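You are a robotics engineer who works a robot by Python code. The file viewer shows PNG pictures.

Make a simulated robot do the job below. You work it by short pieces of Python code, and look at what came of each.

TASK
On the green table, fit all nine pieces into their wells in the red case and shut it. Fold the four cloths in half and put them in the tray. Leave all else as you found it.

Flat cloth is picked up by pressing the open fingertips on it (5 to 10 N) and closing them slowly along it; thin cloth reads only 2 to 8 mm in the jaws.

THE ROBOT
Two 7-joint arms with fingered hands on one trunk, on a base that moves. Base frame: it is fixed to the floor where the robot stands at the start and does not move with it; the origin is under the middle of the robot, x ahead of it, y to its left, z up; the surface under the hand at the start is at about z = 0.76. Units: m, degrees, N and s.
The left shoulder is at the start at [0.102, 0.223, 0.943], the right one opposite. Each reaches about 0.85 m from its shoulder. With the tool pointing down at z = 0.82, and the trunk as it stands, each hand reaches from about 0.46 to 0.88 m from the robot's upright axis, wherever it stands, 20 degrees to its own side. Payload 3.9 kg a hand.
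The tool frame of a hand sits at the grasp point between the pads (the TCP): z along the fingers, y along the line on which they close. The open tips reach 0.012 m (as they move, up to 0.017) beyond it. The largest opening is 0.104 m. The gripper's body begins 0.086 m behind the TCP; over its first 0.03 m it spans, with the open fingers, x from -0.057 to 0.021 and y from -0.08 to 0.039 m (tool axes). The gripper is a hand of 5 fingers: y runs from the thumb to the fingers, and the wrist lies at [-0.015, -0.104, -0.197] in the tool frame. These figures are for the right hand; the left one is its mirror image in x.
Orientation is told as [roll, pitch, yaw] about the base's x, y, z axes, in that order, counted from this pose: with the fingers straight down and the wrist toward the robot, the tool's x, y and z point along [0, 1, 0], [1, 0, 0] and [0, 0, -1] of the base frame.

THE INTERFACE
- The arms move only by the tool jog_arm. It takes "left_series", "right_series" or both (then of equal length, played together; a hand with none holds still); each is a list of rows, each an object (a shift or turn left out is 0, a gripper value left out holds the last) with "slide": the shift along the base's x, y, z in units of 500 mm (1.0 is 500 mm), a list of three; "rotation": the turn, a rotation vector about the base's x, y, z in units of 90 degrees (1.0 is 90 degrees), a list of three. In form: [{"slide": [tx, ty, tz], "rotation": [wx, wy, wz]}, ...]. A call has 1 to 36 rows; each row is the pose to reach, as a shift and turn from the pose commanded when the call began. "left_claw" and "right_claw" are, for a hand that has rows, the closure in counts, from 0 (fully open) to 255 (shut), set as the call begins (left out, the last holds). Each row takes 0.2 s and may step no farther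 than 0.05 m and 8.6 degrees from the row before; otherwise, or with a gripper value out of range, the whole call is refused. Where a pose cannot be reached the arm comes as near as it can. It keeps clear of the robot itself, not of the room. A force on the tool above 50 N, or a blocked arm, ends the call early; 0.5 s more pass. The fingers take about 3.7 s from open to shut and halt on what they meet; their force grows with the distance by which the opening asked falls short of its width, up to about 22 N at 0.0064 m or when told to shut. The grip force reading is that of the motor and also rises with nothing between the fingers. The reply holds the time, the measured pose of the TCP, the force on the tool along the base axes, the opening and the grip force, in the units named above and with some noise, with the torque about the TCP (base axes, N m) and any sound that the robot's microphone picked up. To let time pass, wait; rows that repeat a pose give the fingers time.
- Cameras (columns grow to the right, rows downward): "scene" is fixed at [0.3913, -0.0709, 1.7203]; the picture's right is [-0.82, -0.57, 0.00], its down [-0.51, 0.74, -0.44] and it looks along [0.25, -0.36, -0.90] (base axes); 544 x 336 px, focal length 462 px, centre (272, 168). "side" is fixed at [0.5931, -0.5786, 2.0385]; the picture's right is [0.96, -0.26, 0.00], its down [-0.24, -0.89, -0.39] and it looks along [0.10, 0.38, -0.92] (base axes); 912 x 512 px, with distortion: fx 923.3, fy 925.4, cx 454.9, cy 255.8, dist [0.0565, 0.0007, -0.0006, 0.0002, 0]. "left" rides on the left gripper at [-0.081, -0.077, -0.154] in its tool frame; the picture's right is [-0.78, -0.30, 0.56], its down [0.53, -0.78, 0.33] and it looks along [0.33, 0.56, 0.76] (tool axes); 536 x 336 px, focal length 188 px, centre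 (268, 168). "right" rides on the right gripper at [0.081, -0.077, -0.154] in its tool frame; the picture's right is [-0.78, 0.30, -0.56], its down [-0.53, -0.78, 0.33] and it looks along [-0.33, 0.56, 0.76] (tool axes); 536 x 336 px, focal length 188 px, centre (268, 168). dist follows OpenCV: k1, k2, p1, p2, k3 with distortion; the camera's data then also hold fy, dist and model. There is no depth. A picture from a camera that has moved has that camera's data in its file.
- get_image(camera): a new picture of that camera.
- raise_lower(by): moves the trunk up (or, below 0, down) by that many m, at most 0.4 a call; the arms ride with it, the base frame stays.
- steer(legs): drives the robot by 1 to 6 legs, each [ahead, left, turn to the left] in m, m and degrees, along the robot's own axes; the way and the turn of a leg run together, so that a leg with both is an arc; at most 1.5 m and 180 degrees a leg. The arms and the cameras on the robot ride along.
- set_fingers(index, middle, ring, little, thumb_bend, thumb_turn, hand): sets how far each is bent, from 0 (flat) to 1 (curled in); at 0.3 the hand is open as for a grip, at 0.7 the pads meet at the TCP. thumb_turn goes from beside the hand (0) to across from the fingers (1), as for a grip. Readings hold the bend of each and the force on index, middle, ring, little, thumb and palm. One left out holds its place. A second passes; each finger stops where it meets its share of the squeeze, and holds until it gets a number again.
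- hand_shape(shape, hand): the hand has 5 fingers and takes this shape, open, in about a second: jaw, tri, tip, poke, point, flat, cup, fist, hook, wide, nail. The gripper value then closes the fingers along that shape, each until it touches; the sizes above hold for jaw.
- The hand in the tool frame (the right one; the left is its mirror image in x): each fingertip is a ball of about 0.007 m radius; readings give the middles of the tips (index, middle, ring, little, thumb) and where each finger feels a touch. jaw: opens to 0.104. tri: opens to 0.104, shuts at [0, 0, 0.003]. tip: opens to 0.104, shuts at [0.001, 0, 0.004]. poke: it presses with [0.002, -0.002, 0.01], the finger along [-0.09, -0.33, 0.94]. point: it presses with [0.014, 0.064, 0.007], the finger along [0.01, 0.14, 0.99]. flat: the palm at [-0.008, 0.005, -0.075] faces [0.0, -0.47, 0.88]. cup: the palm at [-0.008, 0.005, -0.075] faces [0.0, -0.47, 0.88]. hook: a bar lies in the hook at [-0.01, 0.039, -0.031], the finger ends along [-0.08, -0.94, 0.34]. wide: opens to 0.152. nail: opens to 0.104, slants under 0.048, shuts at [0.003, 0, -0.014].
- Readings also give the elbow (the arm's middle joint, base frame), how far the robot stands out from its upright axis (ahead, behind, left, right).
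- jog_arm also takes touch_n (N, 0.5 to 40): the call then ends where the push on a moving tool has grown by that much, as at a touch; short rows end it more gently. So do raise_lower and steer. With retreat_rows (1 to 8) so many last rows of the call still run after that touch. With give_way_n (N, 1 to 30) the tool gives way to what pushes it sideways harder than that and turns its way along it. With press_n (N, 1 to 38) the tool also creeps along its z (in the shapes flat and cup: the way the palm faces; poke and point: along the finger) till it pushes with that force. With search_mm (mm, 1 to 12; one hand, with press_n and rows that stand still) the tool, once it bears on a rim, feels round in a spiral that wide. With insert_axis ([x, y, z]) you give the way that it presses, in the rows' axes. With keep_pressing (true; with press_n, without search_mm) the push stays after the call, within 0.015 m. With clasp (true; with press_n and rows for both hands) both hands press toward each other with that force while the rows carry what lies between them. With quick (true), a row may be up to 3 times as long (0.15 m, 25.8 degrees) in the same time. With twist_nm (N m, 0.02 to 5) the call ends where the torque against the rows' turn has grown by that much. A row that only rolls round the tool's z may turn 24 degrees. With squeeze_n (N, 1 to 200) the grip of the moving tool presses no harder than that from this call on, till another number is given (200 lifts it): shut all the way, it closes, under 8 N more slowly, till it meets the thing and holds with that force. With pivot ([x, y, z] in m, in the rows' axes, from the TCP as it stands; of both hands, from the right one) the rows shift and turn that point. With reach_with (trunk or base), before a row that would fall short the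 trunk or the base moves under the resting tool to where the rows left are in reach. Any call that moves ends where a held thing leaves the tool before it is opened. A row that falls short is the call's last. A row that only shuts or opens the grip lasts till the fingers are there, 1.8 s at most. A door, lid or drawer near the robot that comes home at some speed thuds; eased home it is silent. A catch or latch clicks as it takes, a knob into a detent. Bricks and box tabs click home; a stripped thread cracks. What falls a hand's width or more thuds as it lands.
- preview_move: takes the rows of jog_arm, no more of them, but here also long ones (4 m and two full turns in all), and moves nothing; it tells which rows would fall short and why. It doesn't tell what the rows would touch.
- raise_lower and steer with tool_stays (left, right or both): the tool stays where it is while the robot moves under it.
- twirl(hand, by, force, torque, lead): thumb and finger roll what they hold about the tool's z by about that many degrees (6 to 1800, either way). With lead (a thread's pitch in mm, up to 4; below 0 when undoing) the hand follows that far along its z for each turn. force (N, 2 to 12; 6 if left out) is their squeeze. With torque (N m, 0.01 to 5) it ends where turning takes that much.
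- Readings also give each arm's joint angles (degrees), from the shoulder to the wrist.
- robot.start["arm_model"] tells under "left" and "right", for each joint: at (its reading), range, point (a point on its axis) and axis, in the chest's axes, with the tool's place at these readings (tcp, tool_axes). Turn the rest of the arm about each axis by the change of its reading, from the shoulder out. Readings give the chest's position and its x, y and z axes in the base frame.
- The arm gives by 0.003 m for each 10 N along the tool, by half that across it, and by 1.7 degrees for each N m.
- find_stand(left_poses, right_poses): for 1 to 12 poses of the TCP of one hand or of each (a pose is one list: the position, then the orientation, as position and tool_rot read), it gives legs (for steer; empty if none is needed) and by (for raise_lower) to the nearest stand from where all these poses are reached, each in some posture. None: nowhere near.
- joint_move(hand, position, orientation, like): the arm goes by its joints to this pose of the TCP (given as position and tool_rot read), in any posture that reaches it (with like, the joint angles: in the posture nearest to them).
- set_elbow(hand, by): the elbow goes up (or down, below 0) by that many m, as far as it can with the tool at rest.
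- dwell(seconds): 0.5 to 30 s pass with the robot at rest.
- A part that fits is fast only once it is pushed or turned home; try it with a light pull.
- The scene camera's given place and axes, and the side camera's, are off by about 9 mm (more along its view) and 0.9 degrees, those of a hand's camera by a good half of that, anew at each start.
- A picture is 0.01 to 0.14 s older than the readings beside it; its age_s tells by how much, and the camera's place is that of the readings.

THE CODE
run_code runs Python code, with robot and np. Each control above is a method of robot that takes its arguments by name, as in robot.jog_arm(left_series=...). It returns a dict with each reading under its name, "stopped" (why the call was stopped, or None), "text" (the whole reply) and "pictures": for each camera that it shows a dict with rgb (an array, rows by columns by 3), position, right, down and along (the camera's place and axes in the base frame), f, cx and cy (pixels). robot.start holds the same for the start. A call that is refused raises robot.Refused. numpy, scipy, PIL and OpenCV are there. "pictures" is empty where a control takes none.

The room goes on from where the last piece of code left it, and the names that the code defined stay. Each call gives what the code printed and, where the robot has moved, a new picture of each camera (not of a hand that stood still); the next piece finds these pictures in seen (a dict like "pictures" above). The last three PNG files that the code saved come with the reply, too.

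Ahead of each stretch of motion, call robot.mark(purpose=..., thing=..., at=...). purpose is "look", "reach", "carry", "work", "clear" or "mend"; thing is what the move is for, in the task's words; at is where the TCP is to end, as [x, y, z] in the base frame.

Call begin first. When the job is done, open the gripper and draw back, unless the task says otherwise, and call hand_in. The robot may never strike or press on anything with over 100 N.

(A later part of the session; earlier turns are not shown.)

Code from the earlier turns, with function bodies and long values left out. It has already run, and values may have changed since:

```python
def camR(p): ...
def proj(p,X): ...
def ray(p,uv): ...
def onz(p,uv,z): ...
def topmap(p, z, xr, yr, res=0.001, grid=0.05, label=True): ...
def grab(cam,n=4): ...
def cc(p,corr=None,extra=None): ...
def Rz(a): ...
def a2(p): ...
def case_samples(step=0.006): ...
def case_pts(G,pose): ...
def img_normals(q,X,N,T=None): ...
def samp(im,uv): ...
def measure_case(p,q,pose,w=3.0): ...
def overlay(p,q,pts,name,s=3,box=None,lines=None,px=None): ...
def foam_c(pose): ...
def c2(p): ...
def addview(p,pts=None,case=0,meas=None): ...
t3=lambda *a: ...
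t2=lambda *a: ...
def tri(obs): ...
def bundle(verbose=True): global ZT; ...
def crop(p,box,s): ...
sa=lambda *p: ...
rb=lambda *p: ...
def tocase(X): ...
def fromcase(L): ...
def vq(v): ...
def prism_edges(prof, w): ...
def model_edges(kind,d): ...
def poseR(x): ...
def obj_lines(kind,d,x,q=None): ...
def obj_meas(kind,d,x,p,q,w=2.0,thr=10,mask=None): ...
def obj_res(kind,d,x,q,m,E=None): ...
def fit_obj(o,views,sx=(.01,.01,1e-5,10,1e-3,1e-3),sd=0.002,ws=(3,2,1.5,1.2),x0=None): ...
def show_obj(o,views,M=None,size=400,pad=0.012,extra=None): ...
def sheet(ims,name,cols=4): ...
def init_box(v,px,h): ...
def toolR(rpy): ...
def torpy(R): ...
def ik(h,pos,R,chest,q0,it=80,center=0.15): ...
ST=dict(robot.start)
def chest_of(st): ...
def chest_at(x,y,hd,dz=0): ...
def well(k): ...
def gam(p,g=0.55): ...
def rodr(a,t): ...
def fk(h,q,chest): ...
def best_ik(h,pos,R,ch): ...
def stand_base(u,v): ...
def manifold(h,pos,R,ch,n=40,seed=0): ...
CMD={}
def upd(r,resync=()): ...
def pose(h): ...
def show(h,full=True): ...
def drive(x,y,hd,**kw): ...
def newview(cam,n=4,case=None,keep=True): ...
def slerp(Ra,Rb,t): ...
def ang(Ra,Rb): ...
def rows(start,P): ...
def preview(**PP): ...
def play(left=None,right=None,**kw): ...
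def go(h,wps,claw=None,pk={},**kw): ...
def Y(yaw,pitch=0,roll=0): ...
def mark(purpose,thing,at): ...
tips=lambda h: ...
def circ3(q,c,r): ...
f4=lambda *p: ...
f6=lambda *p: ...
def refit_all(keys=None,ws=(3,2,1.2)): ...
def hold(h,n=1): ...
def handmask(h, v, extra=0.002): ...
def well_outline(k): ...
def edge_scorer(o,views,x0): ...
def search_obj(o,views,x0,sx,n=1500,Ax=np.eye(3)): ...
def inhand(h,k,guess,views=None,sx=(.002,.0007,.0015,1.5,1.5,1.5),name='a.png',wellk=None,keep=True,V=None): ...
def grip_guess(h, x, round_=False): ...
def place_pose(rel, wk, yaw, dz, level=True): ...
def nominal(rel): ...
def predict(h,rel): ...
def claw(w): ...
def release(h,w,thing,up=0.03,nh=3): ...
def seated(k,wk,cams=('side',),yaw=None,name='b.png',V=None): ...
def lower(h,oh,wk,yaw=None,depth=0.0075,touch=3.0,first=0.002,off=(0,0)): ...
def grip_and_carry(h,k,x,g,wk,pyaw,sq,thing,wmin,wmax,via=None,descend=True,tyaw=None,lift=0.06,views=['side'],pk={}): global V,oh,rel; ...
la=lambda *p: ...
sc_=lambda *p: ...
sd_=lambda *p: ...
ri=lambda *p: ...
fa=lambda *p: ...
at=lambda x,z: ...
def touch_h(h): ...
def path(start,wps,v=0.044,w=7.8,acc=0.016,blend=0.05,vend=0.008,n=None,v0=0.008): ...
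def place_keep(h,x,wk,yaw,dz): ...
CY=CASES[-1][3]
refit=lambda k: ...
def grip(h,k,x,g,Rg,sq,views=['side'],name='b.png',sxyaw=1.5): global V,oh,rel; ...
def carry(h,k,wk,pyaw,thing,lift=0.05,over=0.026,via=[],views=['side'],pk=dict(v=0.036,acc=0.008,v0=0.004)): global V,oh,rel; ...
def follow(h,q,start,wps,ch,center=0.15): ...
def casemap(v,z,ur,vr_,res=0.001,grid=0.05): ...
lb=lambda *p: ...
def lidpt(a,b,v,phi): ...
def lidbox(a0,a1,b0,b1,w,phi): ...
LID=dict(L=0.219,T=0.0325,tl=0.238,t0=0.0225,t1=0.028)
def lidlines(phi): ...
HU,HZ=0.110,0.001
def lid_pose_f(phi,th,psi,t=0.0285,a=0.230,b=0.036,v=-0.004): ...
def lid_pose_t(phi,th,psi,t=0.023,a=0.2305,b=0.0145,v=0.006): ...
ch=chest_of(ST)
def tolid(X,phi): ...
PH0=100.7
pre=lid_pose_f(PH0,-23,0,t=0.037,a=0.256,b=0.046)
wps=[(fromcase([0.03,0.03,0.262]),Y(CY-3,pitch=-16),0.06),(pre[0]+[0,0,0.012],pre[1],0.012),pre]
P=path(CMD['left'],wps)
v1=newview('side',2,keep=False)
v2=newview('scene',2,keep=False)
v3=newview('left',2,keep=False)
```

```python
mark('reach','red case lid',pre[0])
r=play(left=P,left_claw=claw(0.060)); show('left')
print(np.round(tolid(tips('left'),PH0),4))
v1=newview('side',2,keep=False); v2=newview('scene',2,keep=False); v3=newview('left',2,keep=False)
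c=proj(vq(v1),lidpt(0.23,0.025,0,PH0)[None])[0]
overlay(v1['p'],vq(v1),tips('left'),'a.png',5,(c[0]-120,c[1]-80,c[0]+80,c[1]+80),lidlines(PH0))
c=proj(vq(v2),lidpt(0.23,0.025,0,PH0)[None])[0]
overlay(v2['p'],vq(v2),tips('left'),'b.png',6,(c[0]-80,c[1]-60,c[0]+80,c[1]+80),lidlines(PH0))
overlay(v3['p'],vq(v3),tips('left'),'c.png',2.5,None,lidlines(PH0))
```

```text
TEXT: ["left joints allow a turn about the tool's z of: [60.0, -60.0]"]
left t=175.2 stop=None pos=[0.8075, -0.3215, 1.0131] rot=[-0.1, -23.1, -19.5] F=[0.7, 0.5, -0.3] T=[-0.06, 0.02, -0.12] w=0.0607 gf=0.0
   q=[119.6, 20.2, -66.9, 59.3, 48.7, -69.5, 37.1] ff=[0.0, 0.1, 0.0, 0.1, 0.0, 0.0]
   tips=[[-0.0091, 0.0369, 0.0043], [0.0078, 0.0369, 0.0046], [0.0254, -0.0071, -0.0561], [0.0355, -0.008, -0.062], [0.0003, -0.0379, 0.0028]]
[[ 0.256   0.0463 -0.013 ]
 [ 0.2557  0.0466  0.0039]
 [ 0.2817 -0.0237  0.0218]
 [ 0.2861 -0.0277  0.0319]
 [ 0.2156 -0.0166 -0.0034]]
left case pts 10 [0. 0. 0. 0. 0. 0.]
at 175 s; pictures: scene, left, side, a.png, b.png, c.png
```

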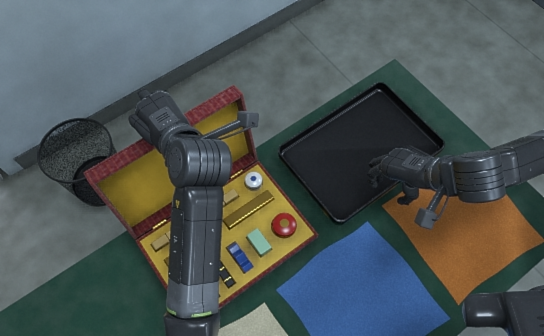

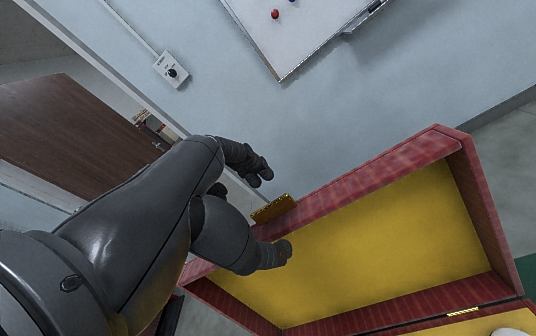

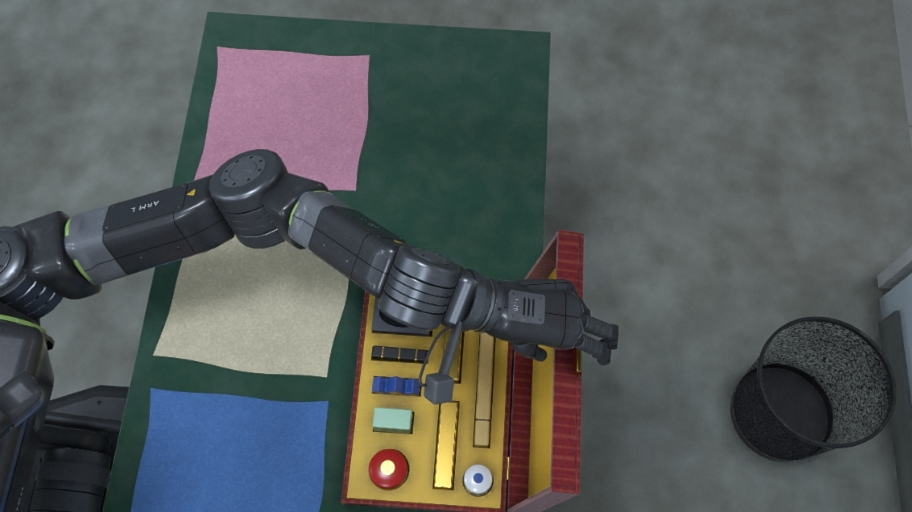

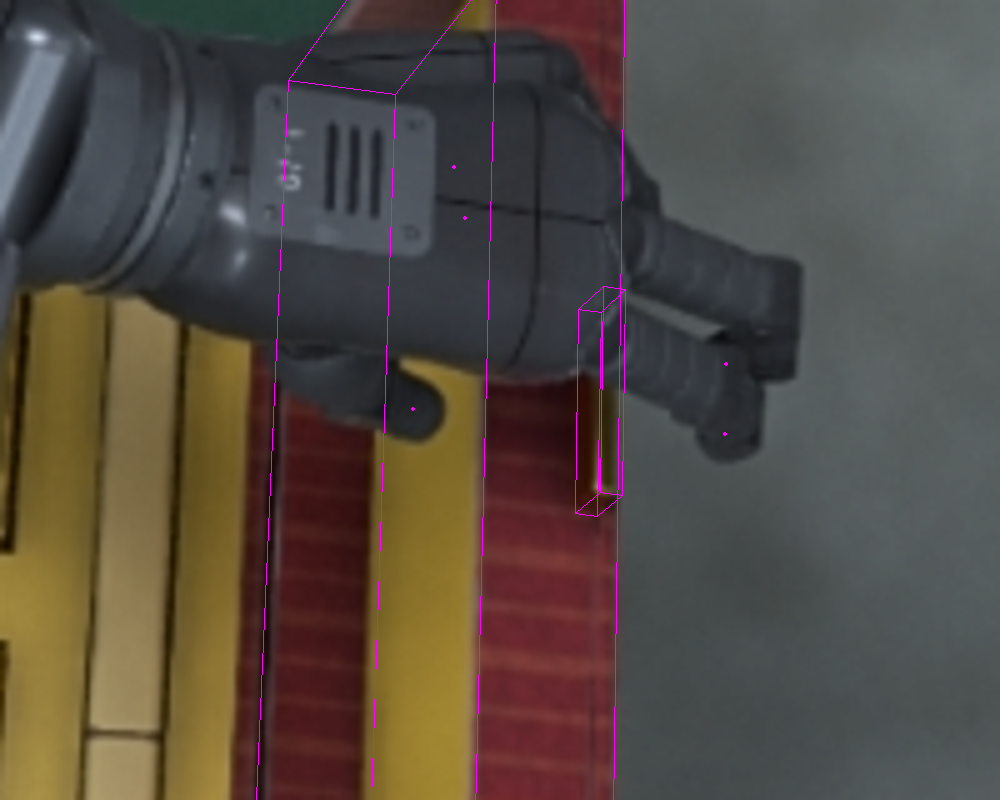

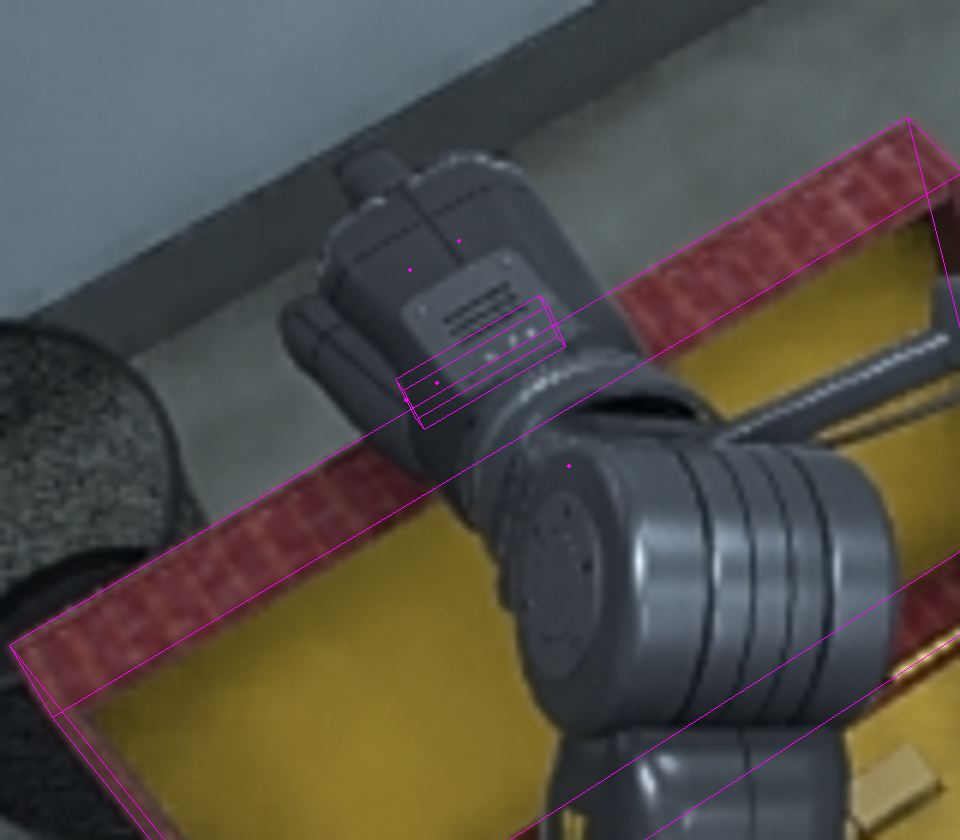

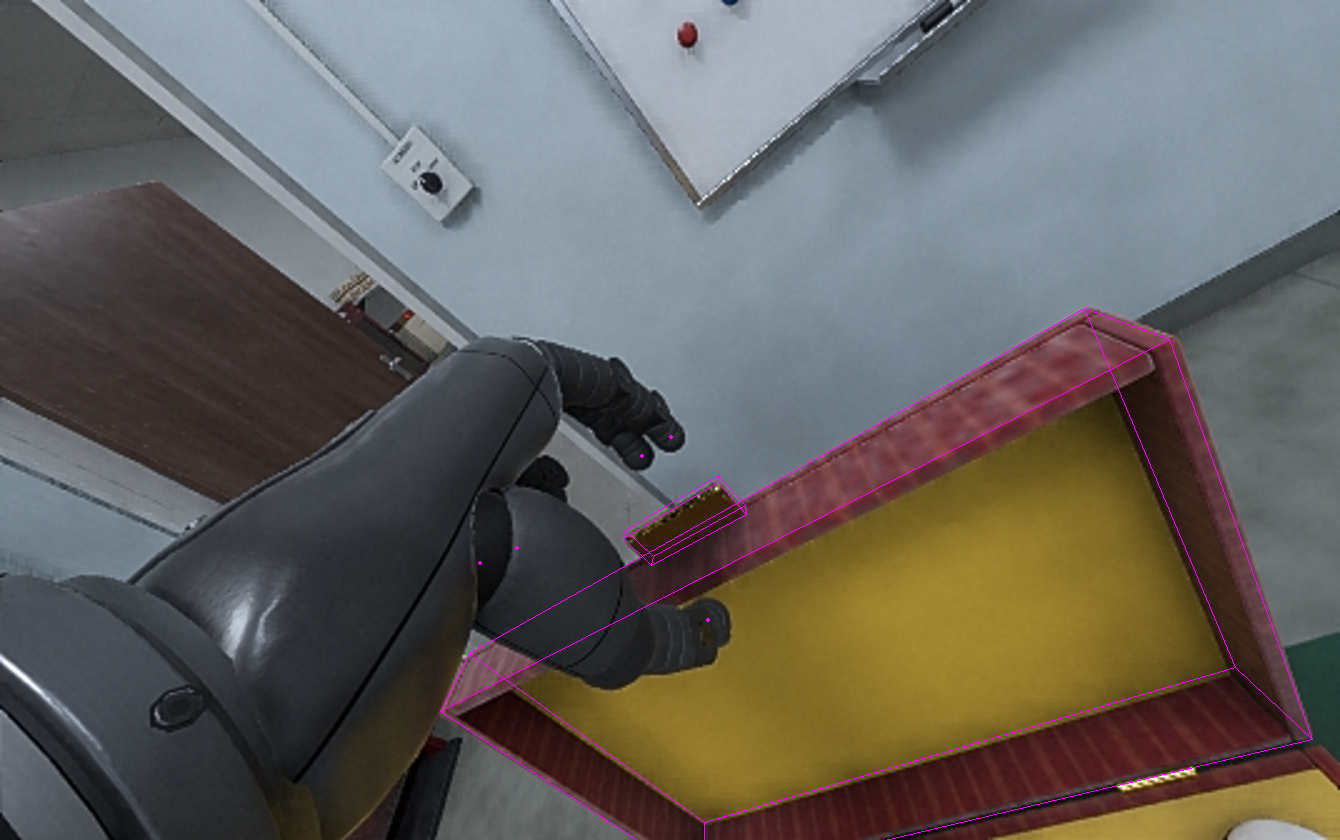

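```python
tA=0.0295
w0=lid_pose_f(PH0,-22,0,t=tA,a=0.2315,b=0.042)
wps=[(w0[0],w0[1],0.008)]
for ph in np.linspace(PH0,83,7)[1:]:
    f=(PH0-ph)/(PH0-83)
    p_,R_=lid_pose_f(ph,-22+15*f,0,t=tA,a=0.231,b=0.035); wps.append((p_,R_,0.006))
PA=path(CMD['left'],wps,v=0.02,w=4,acc=0.008,v0=0.006,vend=0.008)
for p_,R_ in PA: print(np.round(tocase(p_),3),np.round(torpy(R_),1))
preview(left=PA)
mark('work','red case lid',PA[-1][0])
r=play(left=PA,left_claw=claw(0.045)); show('left')
print(ST['left_touch'] if 'left_touch' in r else None, np.round(tolid(tips('left'),83),4))
def lidcheck(phi):
    global v1,v2,v3
    v1=newview('side',2,keep=False); v2=newview('scene',2,keep=False); v3=dict(p=grab('left',2),ex=np.zeros(6))
    overlay(v1['p'],vq(v1),tips('left'),'a.png',3,(300,200,660,512),lidlines(phi))
    overlay(v3['p'],vq(v3),tips('left'),'c.png',2.5,None,lidlines(phi))
lidcheck(83)
```

```text
[ 0.166 -0.004  0.225] [  0.  -22.6 -19.3]
[ 0.159 -0.004  0.215] [  0.  -21.1 -19.3]
[ 0.142 -0.004  0.221] [ -0.  -18.5 -19.3]
[ 0.125 -0.004  0.226] [  0.  -15.  -19.3]
[ 0.109 -0.004  0.231] [ -0.  -11.6 -19.3]
[ 0.096 -0.004  0.233] [  0.   -8.8 -19.3]
[ 0.087 -0.004  0.235] [ -0.   -7.  -19.3]
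every row is in reach
left fingertips at the last pose, as now bent (base frame): [[0.764, -0.316, 1.014], [0.769, -0.3, 1.015], [0.726, -0.267, 1.069], [0.728, -0.256, 1.075], [0.696, -0.283, 1.007]]
TEXT: ["left joints allow a turn about the tool's z of: [70.0, -70.0]"]
left t=177.0 stop=None pos=[0.7314, -0.2952, 1.0139] rot=[0.0, -6.9, -19.4] F=[0.6, 0.2, -0.2] T=[-0.03, 0.02, -0.04] w=0.0448 gf=0.0
   q=[123.9, 22.0, -65.5, 64.5, 60.7, -89.1, 36.9] ff=[0.1, 0.1, 0.0, 0.1, 0.0, 0.0]
   tips=[[-0.0085, 0.0299, 0.0036], [0.0095, 0.0301, 0.0041], [0.0255, -0.0072, -0.0551], [0.0355, -0.008, -0.062], [0.0002, -0.0297, 0.0025]]
None [[ 0.2306  0.0354 -0.0127]
 [ 0.2301  0.0356  0.0053]
 [ 0.2894 -0.0015  0.0214]
 [ 0.2963 -0.0023  0.0314]
 [ 0.2318 -0.0242 -0.0039]]
at 177 s; pictures: scene, left, side, a.png, c.png
```

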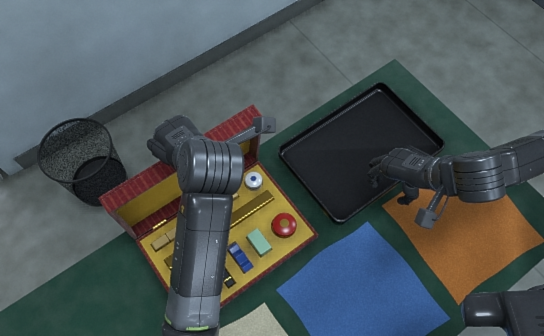

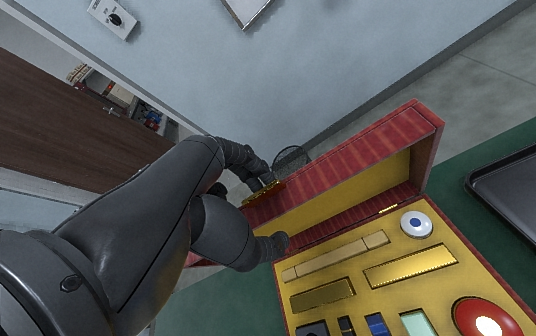

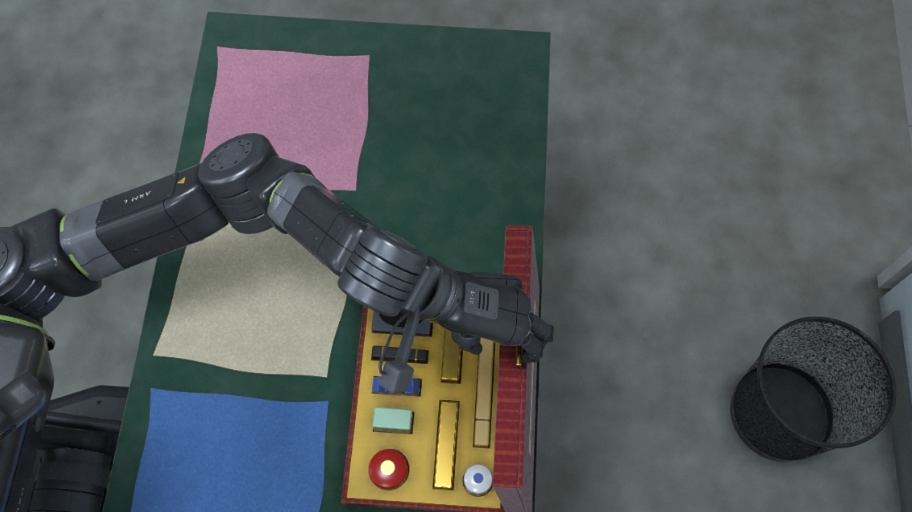

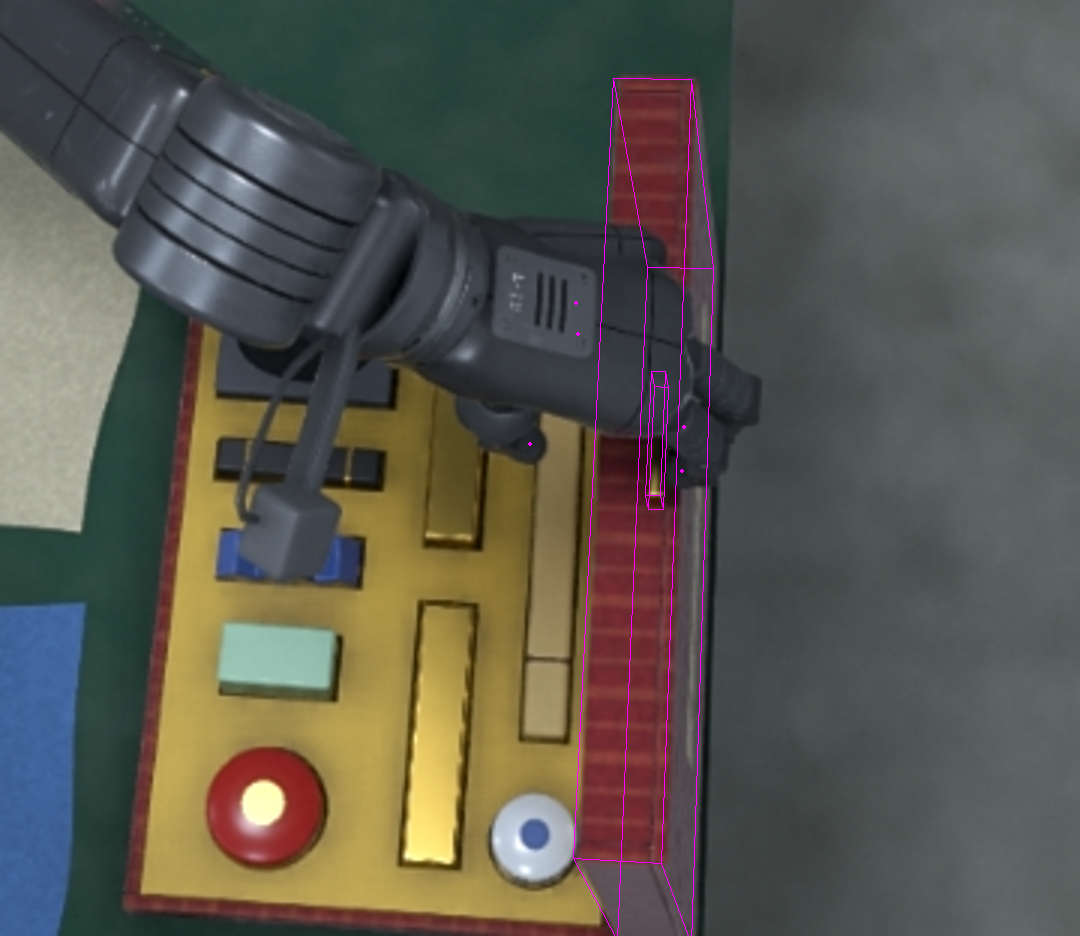

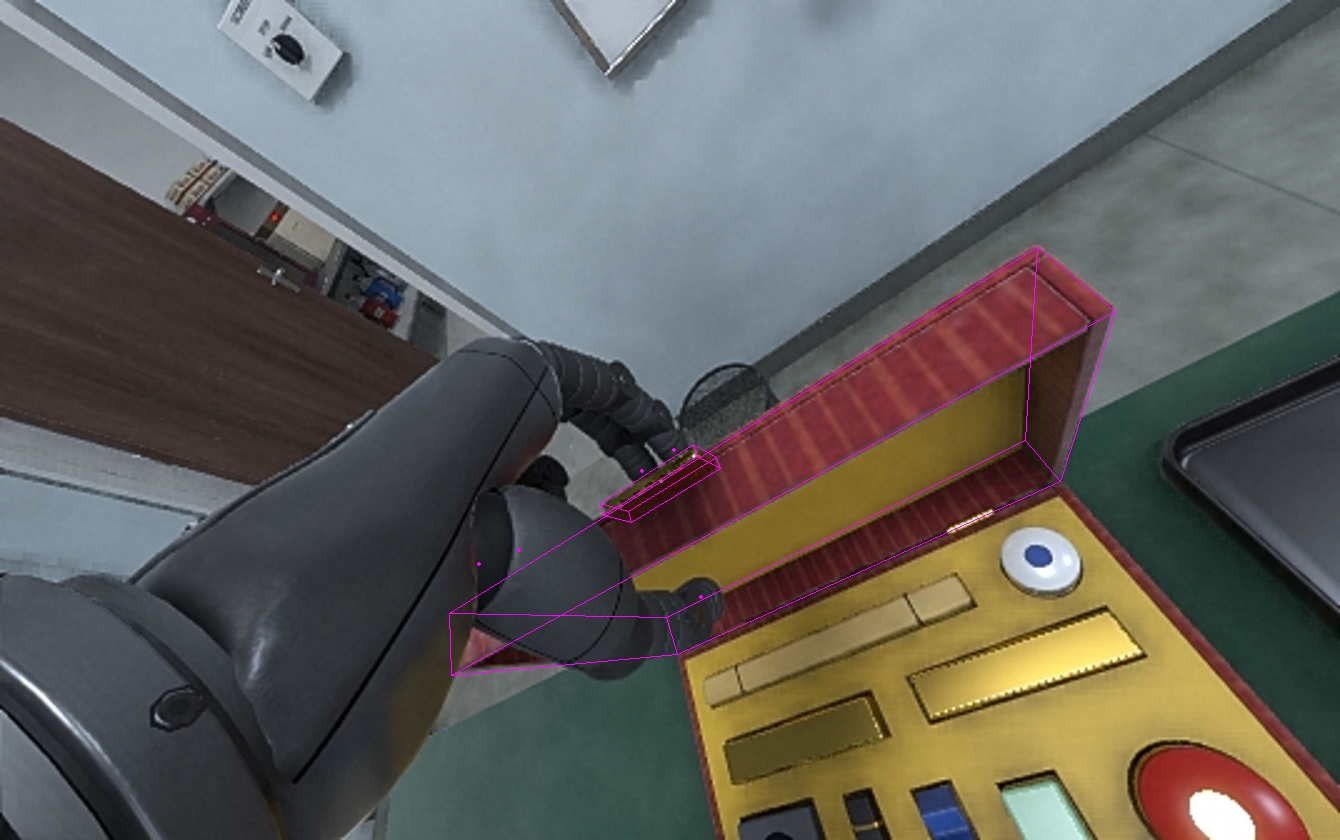

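```python
PB=[]
N=8
for i in range(1,N+1):
    f=i/N; s=f*f*(3-2*f)*0.6+0.4*f
    ph=83-19*s; t=0.0295-(0.0295-0.0138)*min(1,i/6.0)
    PB.append(lid_pose_f(ph,-7-10*s,0,t=t,a=0.231-0.003*s,b=0.0352))
    p_,R_=PB[-1]; print(round(ph,1),np.round(tocase(p_),3),'thumb',np.round(tolid(p_+R_@[0,-t,0.003],ph),4))
preview(left=PB)
mark('work','red case lid',PB[-1][0])
r=play(left=PB,left_claw=claw(0.0135)); show('left')
print(r.get('left_touch'), np.round(tolid(tips('left'),64),4))
lidcheck(64)
```

```text
81.6 [ 0.084 -0.004  0.235] thumb [ 0.2324 -0.0186 -0.004 ]
79.3 [ 0.077 -0.004  0.234] thumb [ 0.2329 -0.0133 -0.004 ]
76.5 [ 0.069 -0.004  0.233] thumb [ 0.2333 -0.008  -0.004 ]
73.5 [ 0.059 -0.004  0.231] thumb [ 0.2335 -0.0027 -0.004 ]
70.5 [ 0.05  -0.004  0.229] thumb [ 0.2334  0.0026 -0.004 ]
67.7 [ 0.041 -0.004  0.226] thumb [ 0.2331  0.0079 -0.004 ]
65.4 [ 0.033 -0.004  0.223] thumb [ 0.2332  0.008  -0.004 ]
64.0 [ 0.027 -0.004  0.221] thumb [ 0.2333  0.0081 -0.004 ]
every row is in reach
left fingertips at the last pose, as now bent (base frame): [[0.7, -0.294, 1.005], [0.706, -0.277, 1.005], [0.662, -0.245, 1.051], [0.663, -0.233, 1.057], [0.649, -0.267, 0.989]]
TEXT: ["left joints allow a turn about the tool's z of: [120.0, -120.0]"]
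left t=179.0 stop=None pos=[0.6754, -0.2756, 1.0] rot=[-0.1, -16.8, -19.1] F=[0.5, 0.3, -0.2] T=[-0.04, 0.04, -0.07] w=0.0111 gf=0.0
   q=[119.7, 33.8, -65.2, 94.2, 55.3, -90.3, 52.6] ff=[0.0, 0.1, 0.1, 0.0, 0.1, 0.1]
   tips=[[-0.0082, 0.0139, 0.005], [0.0087, 0.0141, 0.0041], [0.0255, -0.0072, -0.0551], [0.0355, -0.008, -0.062], [-0.0008, -0.0148, 0.0029]]
None [[ 0.2261  0.035  -0.0123]
 [ 0.2269  0.0353  0.0046]
 [ 0.2888  0.0237  0.0213]
 [ 0.2957  0.024   0.0313]
 [ 0.2327  0.007  -0.005 ]]
at 179 s; pictures: scene, left, side, a.png, c.png
```

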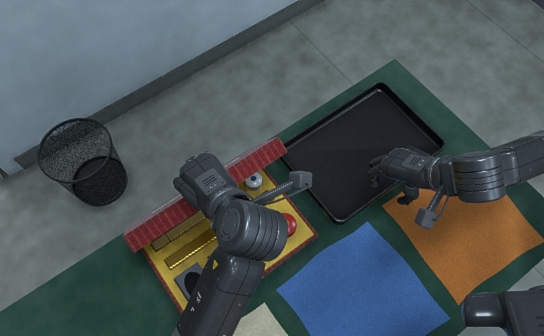

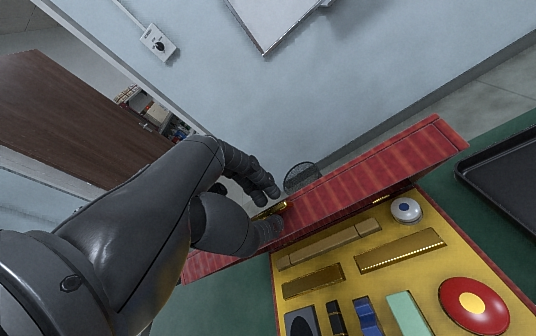

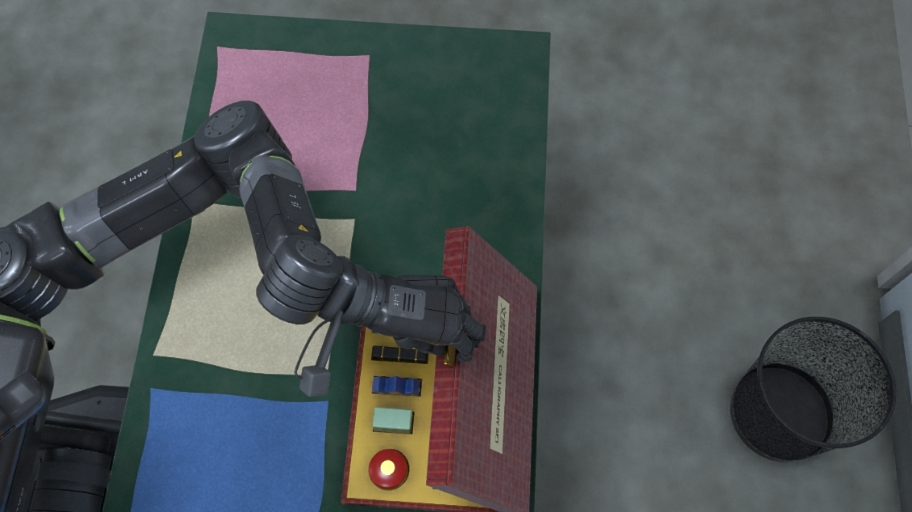

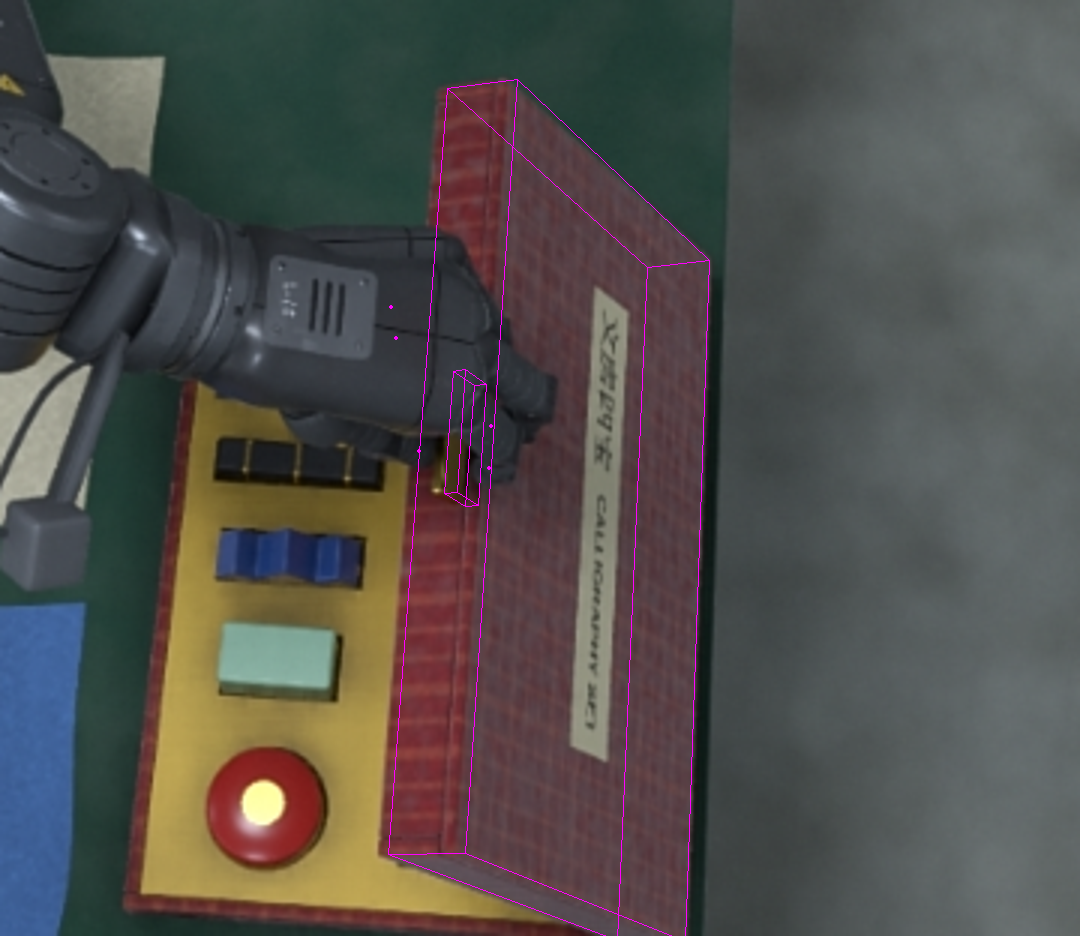

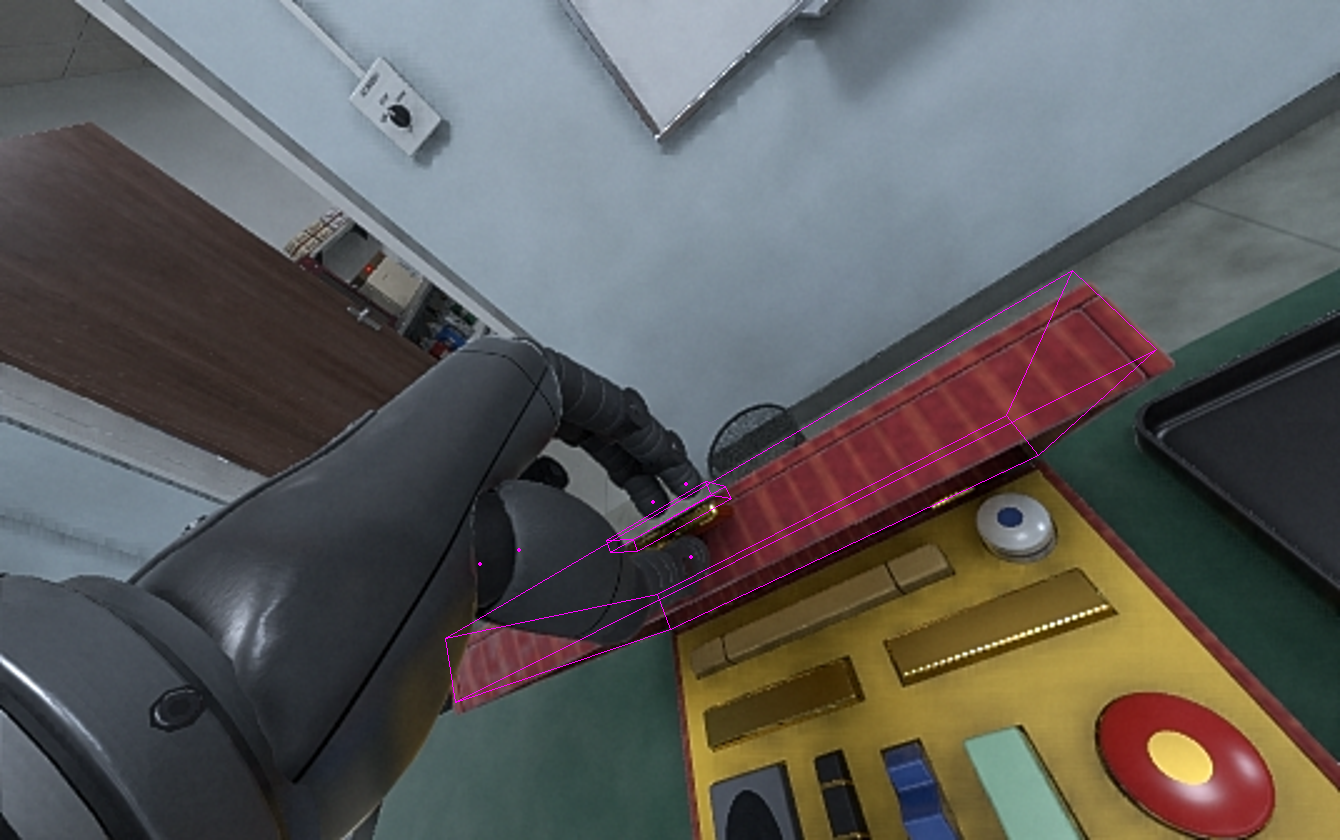

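```python
def arcC(ph):
    f=(62-ph)/62
    return -17-16*min(1,f*1.6), -30*f
PC=[];N=15
for i in range(1,N+1):
    f=i/N; s=np.interp(f,np.linspace(0,1,101),np.r_[0,np.cumsum(np.minimum(np.minimum(np.linspace(0.25,5,100),1),np.linspace(3,0.15,100)))]/np.minimum(np.minimum(np.linspace(0.25,5,100),1),np.linspace(3,0.15,100)).sum())
    ph=62-(62-4)*s; th,psi=arcC(ph); t=0.0145+(0.033-0.0145)*min(1,i/6.6)
    PC.append(lid_pose_t(ph,th,psi,t=t,a=0.2310,b=0.015,v=-0.005+0.011*s))
    p_,R_=PC[-1]; print(round(ph,1),np.round(tocase(p_),3),np.round([th,psi]),'fing',np.round(tolid(np.array([p_+R_@[x,t,0.004] for x in(-0.009,0.009)]),ph),3).tolist())
preview(left=PC)
q=np.array(ST['left_joint angles']); ch=chest_of(ST)
print('elbow now',tocase(np.array(ST['left_elbow'])))
for p_,R_ in PC[1::2]+[PC[-1]]:
    q,e,m,pts=ik('left',p_,R_,ch,q,40,0.15); print(np.round(q),round(e,4),round(m),np.round(tocase(pts[3]),3),np.round(tocase(pts[5]),3))
```

```text
60.1 [ 0.024 -0.005  0.217] [-18.  -1.] fing [[0.223, 0.049, -0.014], [0.223, 0.049, 0.004]]
56.8 [ 0.014 -0.005  0.212] [-19.  -3.] fing [[0.22, 0.053, -0.015], [0.22, 0.054, 0.003]]
52.1 [ 0.    -0.005  0.204] [-21.  -5.] fing [[0.217, 0.058, -0.016], [0.216, 0.059, 0.002]]
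47.3 [-0.013 -0.005  0.194] [-23.  -7.] fing [[0.214, 0.062, -0.017], [0.212, 0.064, 0.001]]
42.5 [-0.026 -0.005  0.183] [-25.  -9.] fing [[0.21, 0.066, -0.019], [0.208, 0.068, -0.001]]
37.8 [-0.037 -0.006  0.171] [-27. -12.] fing [[0.206, 0.069, -0.021], [0.203, 0.072, -0.003]]
33.0 [-0.049 -0.006  0.158] [-29. -14.] fing [[0.202, 0.071, -0.022], [0.199, 0.073, -0.005]]
28.2 [-0.061 -0.006  0.143] [-31. -16.] fing [[0.201, 0.069, -0.023], [0.196, 0.071, -0.006]]
23.4 [-0.071 -0.006  0.127] [-33. -19.] fing [[0.199, 0.067, -0.024], [0.194, 0.069, -0.007]]
18.6 [-0.08  -0.006  0.109] [-33. -21.] fing [[0.196, 0.064, -0.025], [0.19, 0.066, -0.008]]
13.9 [-0.087 -0.006  0.092] [-33. -23.] fing [[0.193, 0.061, -0.026], [0.186, 0.062, -0.01]]
10.1 [-0.091 -0.006  0.077] [-33. -25.] fing [[0.191, 0.058, -0.027], [0.184, 0.059, -0.011]]
7.1 [-0.094 -0.006  0.065] [-33. -27.] fing [[0.19, 0.056, -0.028], [0.182, 0.057, -0.012]]
5.1 [-0.096 -0.006  0.057] [-33. -28.] fing [[0.189, 0.054, -0.028], [0.181, 0.055, -0.012]]
4.0 [-0.096 -0.006  0.053] [-33. -28.] fing [[0.188, 0.053, -0.028], [0.18, 0.054, -0.012]]
every row is in reach
left fingertips at the last pose, as now bent (base frame): [[0.562, -0.253, 0.835], [0.573, -0.242, 0.836], [0.552, -0.194, 0.874], [0.557, -0.183, 0.879], [0.55, -0.229, 0.821]]
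elbow now [-0.25564635  0.24053008  0.22528937]
[119.  37. -66. 100.  55. -88.  54.] 0.0 27 [-0.264  0.257  0.218] [-0.149  0.017  0.364]
[114.  43. -64. 111.  53. -84.  55.] 0.0 31 [-0.28   0.283  0.196] [-0.183  0.031  0.334]
[108.  48. -61. 121.  50. -80.  56.] 0.0 23 [-0.299  0.306  0.169] [-0.213  0.046  0.3  ]
[ 99.  54. -57. 129.  45. -74.  57.] 0.0 15 [-0.324  0.327  0.138] [-0.24   0.062  0.258]
[ 89.  58. -54. 135.  40. -66.  55.] 0.0 9 [-0.353  0.344  0.11 ] [-0.257  0.078  0.218]
[ 79.  62. -51. 137.  38. -59.  52.] 0.0 7 [-0.376  0.354  0.091] [-0.261  0.09   0.185]
[ 73.  63. -49. 137.  37. -54.  50.] 0.0 7 [-0.39   0.358  0.079] [-0.262  0.097  0.166]
[ 71.  62. -47. 137.  37. -54.  48.] 0.0 7 [-0.392  0.357  0.073] [-0.262  0.099  0.161]
at 179 s; pictures: scene, side
```

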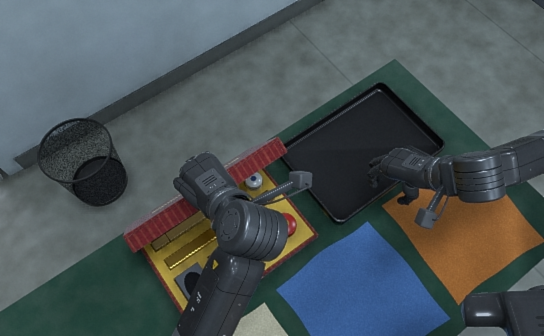

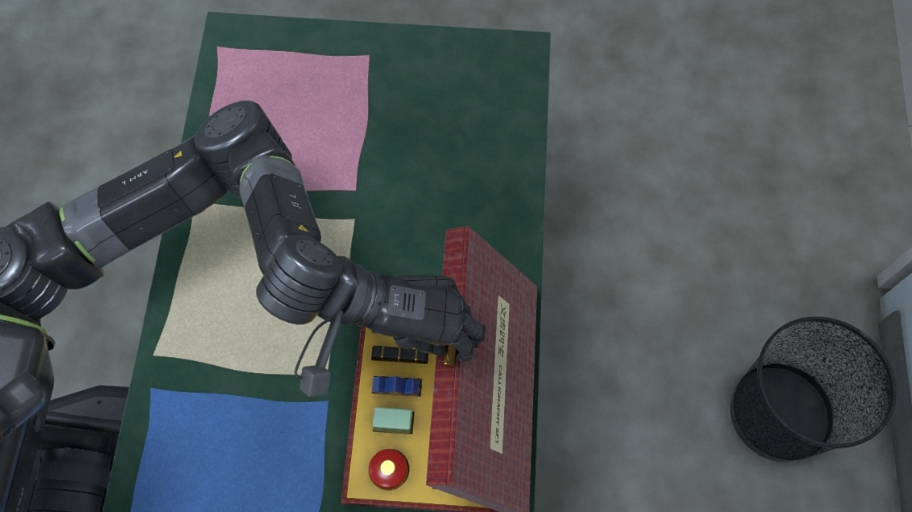

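```python
mark('work','red case lid',PC[-2][0])
r=play(left=PC[:-1],left_claw=claw(0.052)); show('left')
print(r.get('left_touch'), np.round(tolid(tips('left'),5.1),4), 'elbow',np.round(tocase(np.array(ST['left_elbow'])),3))
lidcheck(5.1)
```

```text
TEXT: ["left joints allow a turn about the tool's z of: [30.0, -110.0]"]
left t=182.1 stop=None pos=[0.5584, -0.2369, 0.8361] rot=[0.1, -33.3, -46.7] F=[-0.1, 0.6, -1.5] T=[-0.14, -0.04, -0.1] w=0.0522 gf=0.1
   q=[88.1, 66.9, -66.7, 137.1, 32.7, -49.4, 58.9] ff=[0.0, 0.1, 0.0, 0.0, 0.9, 0.0]
   tips=[[-0.0089, 0.0328, 0.0036], [0.0084, 0.0328, 0.0045], [0.0255, -0.0072, -0.0551], [0.0355, -0.008, -0.062], [0.0001, -0.0341, 0.0031]]
[None, None, None, None, [0.0021, -0.0314, -0.0106]] [[ 0.1891  0.0538 -0.0278]
 [ 0.1807  0.0538 -0.0126]
 [ 0.2339  0.077   0.0329]
 [ 0.2338  0.0824  0.0438]
 [ 0.2315  0.0136  0.0061]] elbow [-0.392  0.367  0.119]
at 182 s; pictures: scene, left, side, a.png, c.png
```

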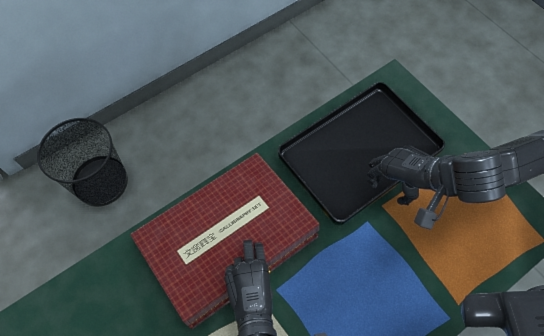

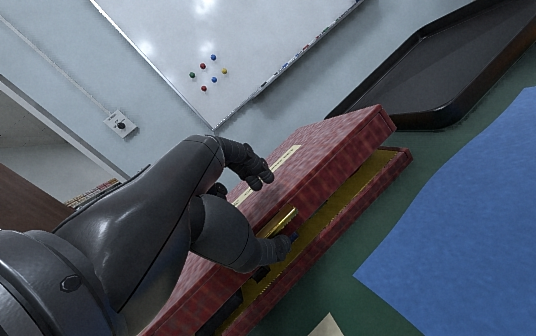

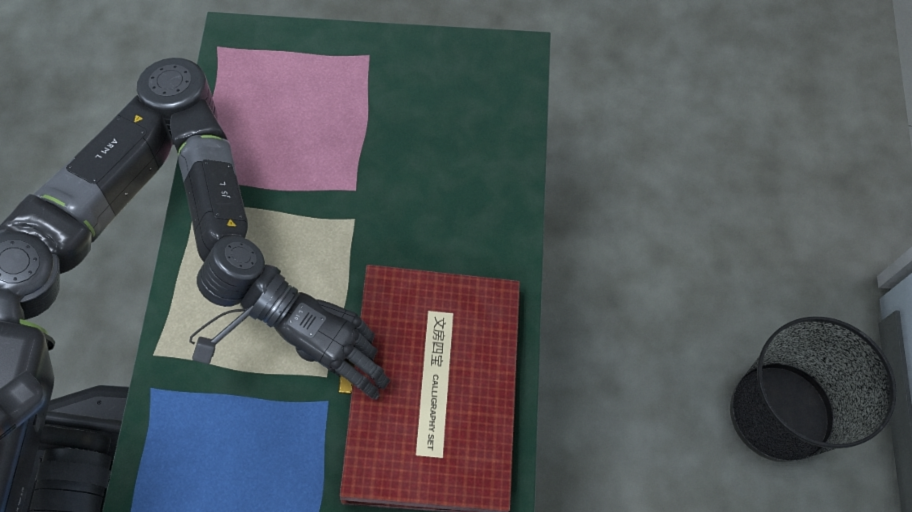

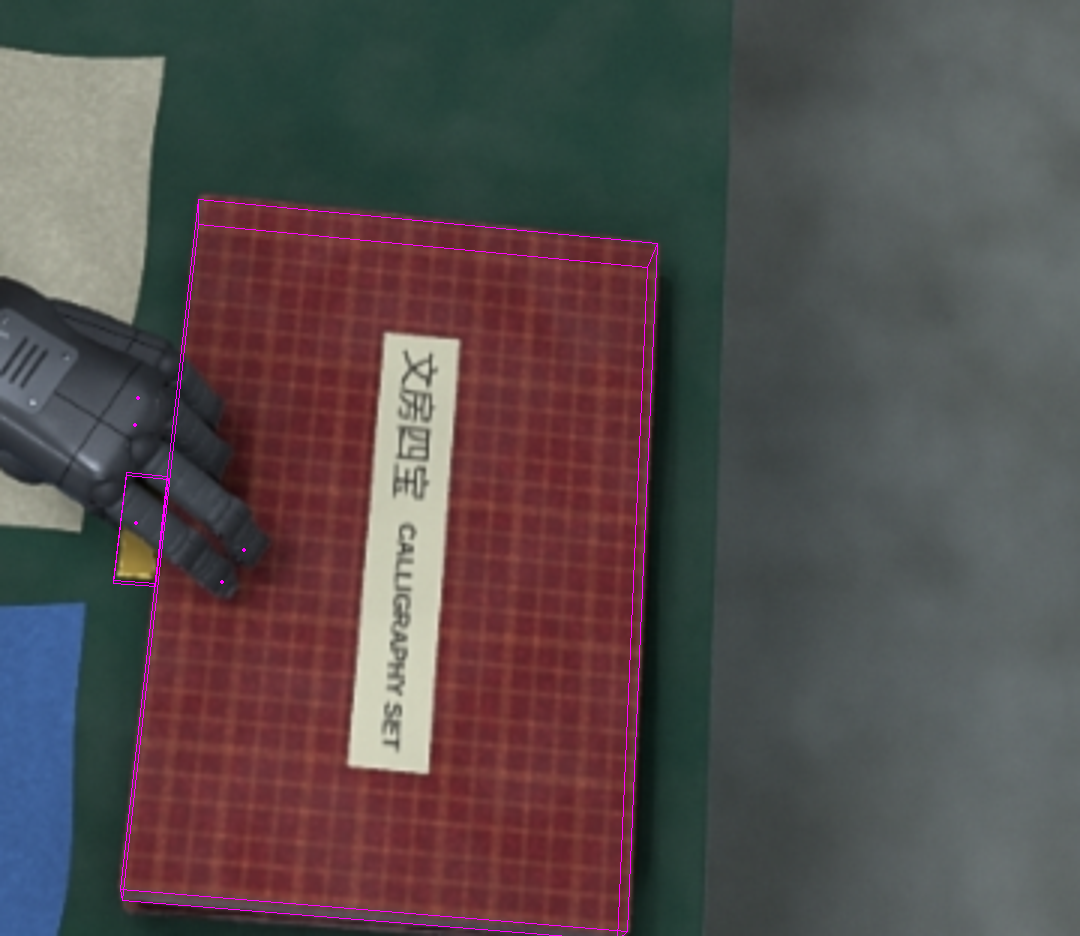

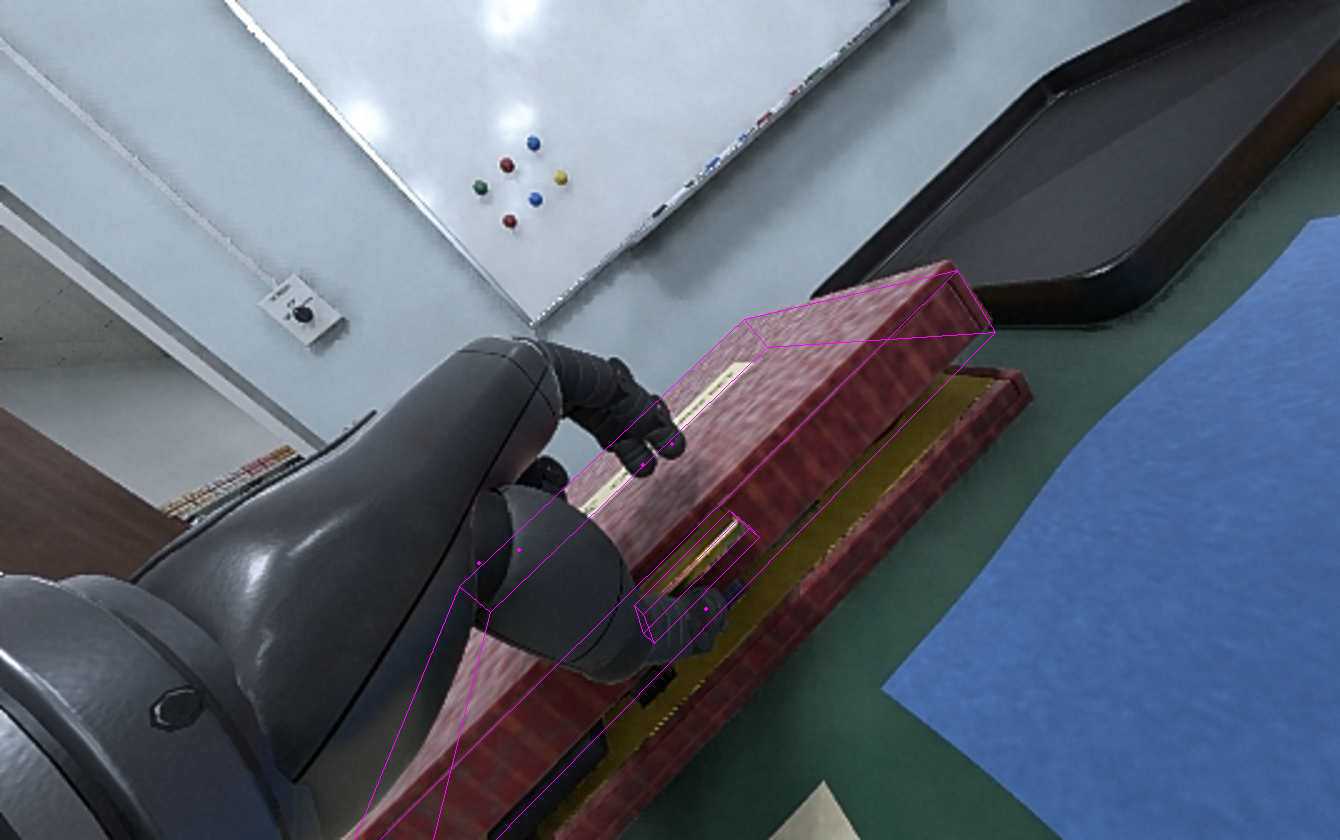

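```python
p0,R_=CMD['left']; du=Rz(CY)@[1,0,0]
PD=[(p0+du*a+np.array([0,0,z]),R_) for a,z in [(-0.0006,-0.005),(-0.0012,-0.010),(-0.0016,-0.015),(-0.002,-0.019),(-0.002,-0.023),(-0.002,-0.026),(-0.002,-0.029),(-0.002,-0.0315),(-0.002,-0.0335),(-0.002,-0.035)]]
mark('work','red case lid',PD[-3][0])
r=play(left=PD,touch_n=5); show('left')
print(r.get('left_touch'), np.round(tolid(tips('left'),0),4), 'elbow',np.round(tocase(np.array(ST['left_elbow'])),3))
lidcheck(0)
```

```text
TEXT: ["left joints allow a turn about the tool's z of: [30.0, -110.0]", "stopped in row 10 (left hand): the force on the tool changed by as much as was asked; the commanded pose now lies on the row's line, as far along as the tool got"]
left t=184.9 stop=stopped in row 10 (left hand): the force on the tool changed by as much as was asked; the commanded pose now lies on the row's line, as far along as the tool got pos=[0.5574, -0.236, 0.8041] rot=[0.1, -33.3, -46.7] F=[0.6, 0.4, 0.5] T=[-0.14, -0.05, -0.14] w=0.0522 gf=0.0
   q=[81.9, 67.0, -67.5, 136.9, 24.8, -46.9, 61.4] ff=[0.1, 1.2, 0.0, 0.1, 0.1, 0.0]
   tips=[[-0.0089, 0.0328, 0.0036], [0.0089, 0.0343, 0.0034], [0.0255, -0.0072, -0.0551], [0.0355, -0.008, -0.062], [0.0001, -0.0341, 0.0031]]
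[None, [0.007, 0.0322, 0.0121], None, None, None] [[ 0.1848  0.0384 -0.0272]
 [ 0.1756  0.0394 -0.012 ]
 [ 0.2274  0.0655  0.0334]
 [ 0.2268  0.0709  0.0444]
 [ 0.2306  0.0021  0.0066]] elbow [-0.399  0.367  0.104]
at 185 s; pictures: scene, left, side, a.png, c.png
```

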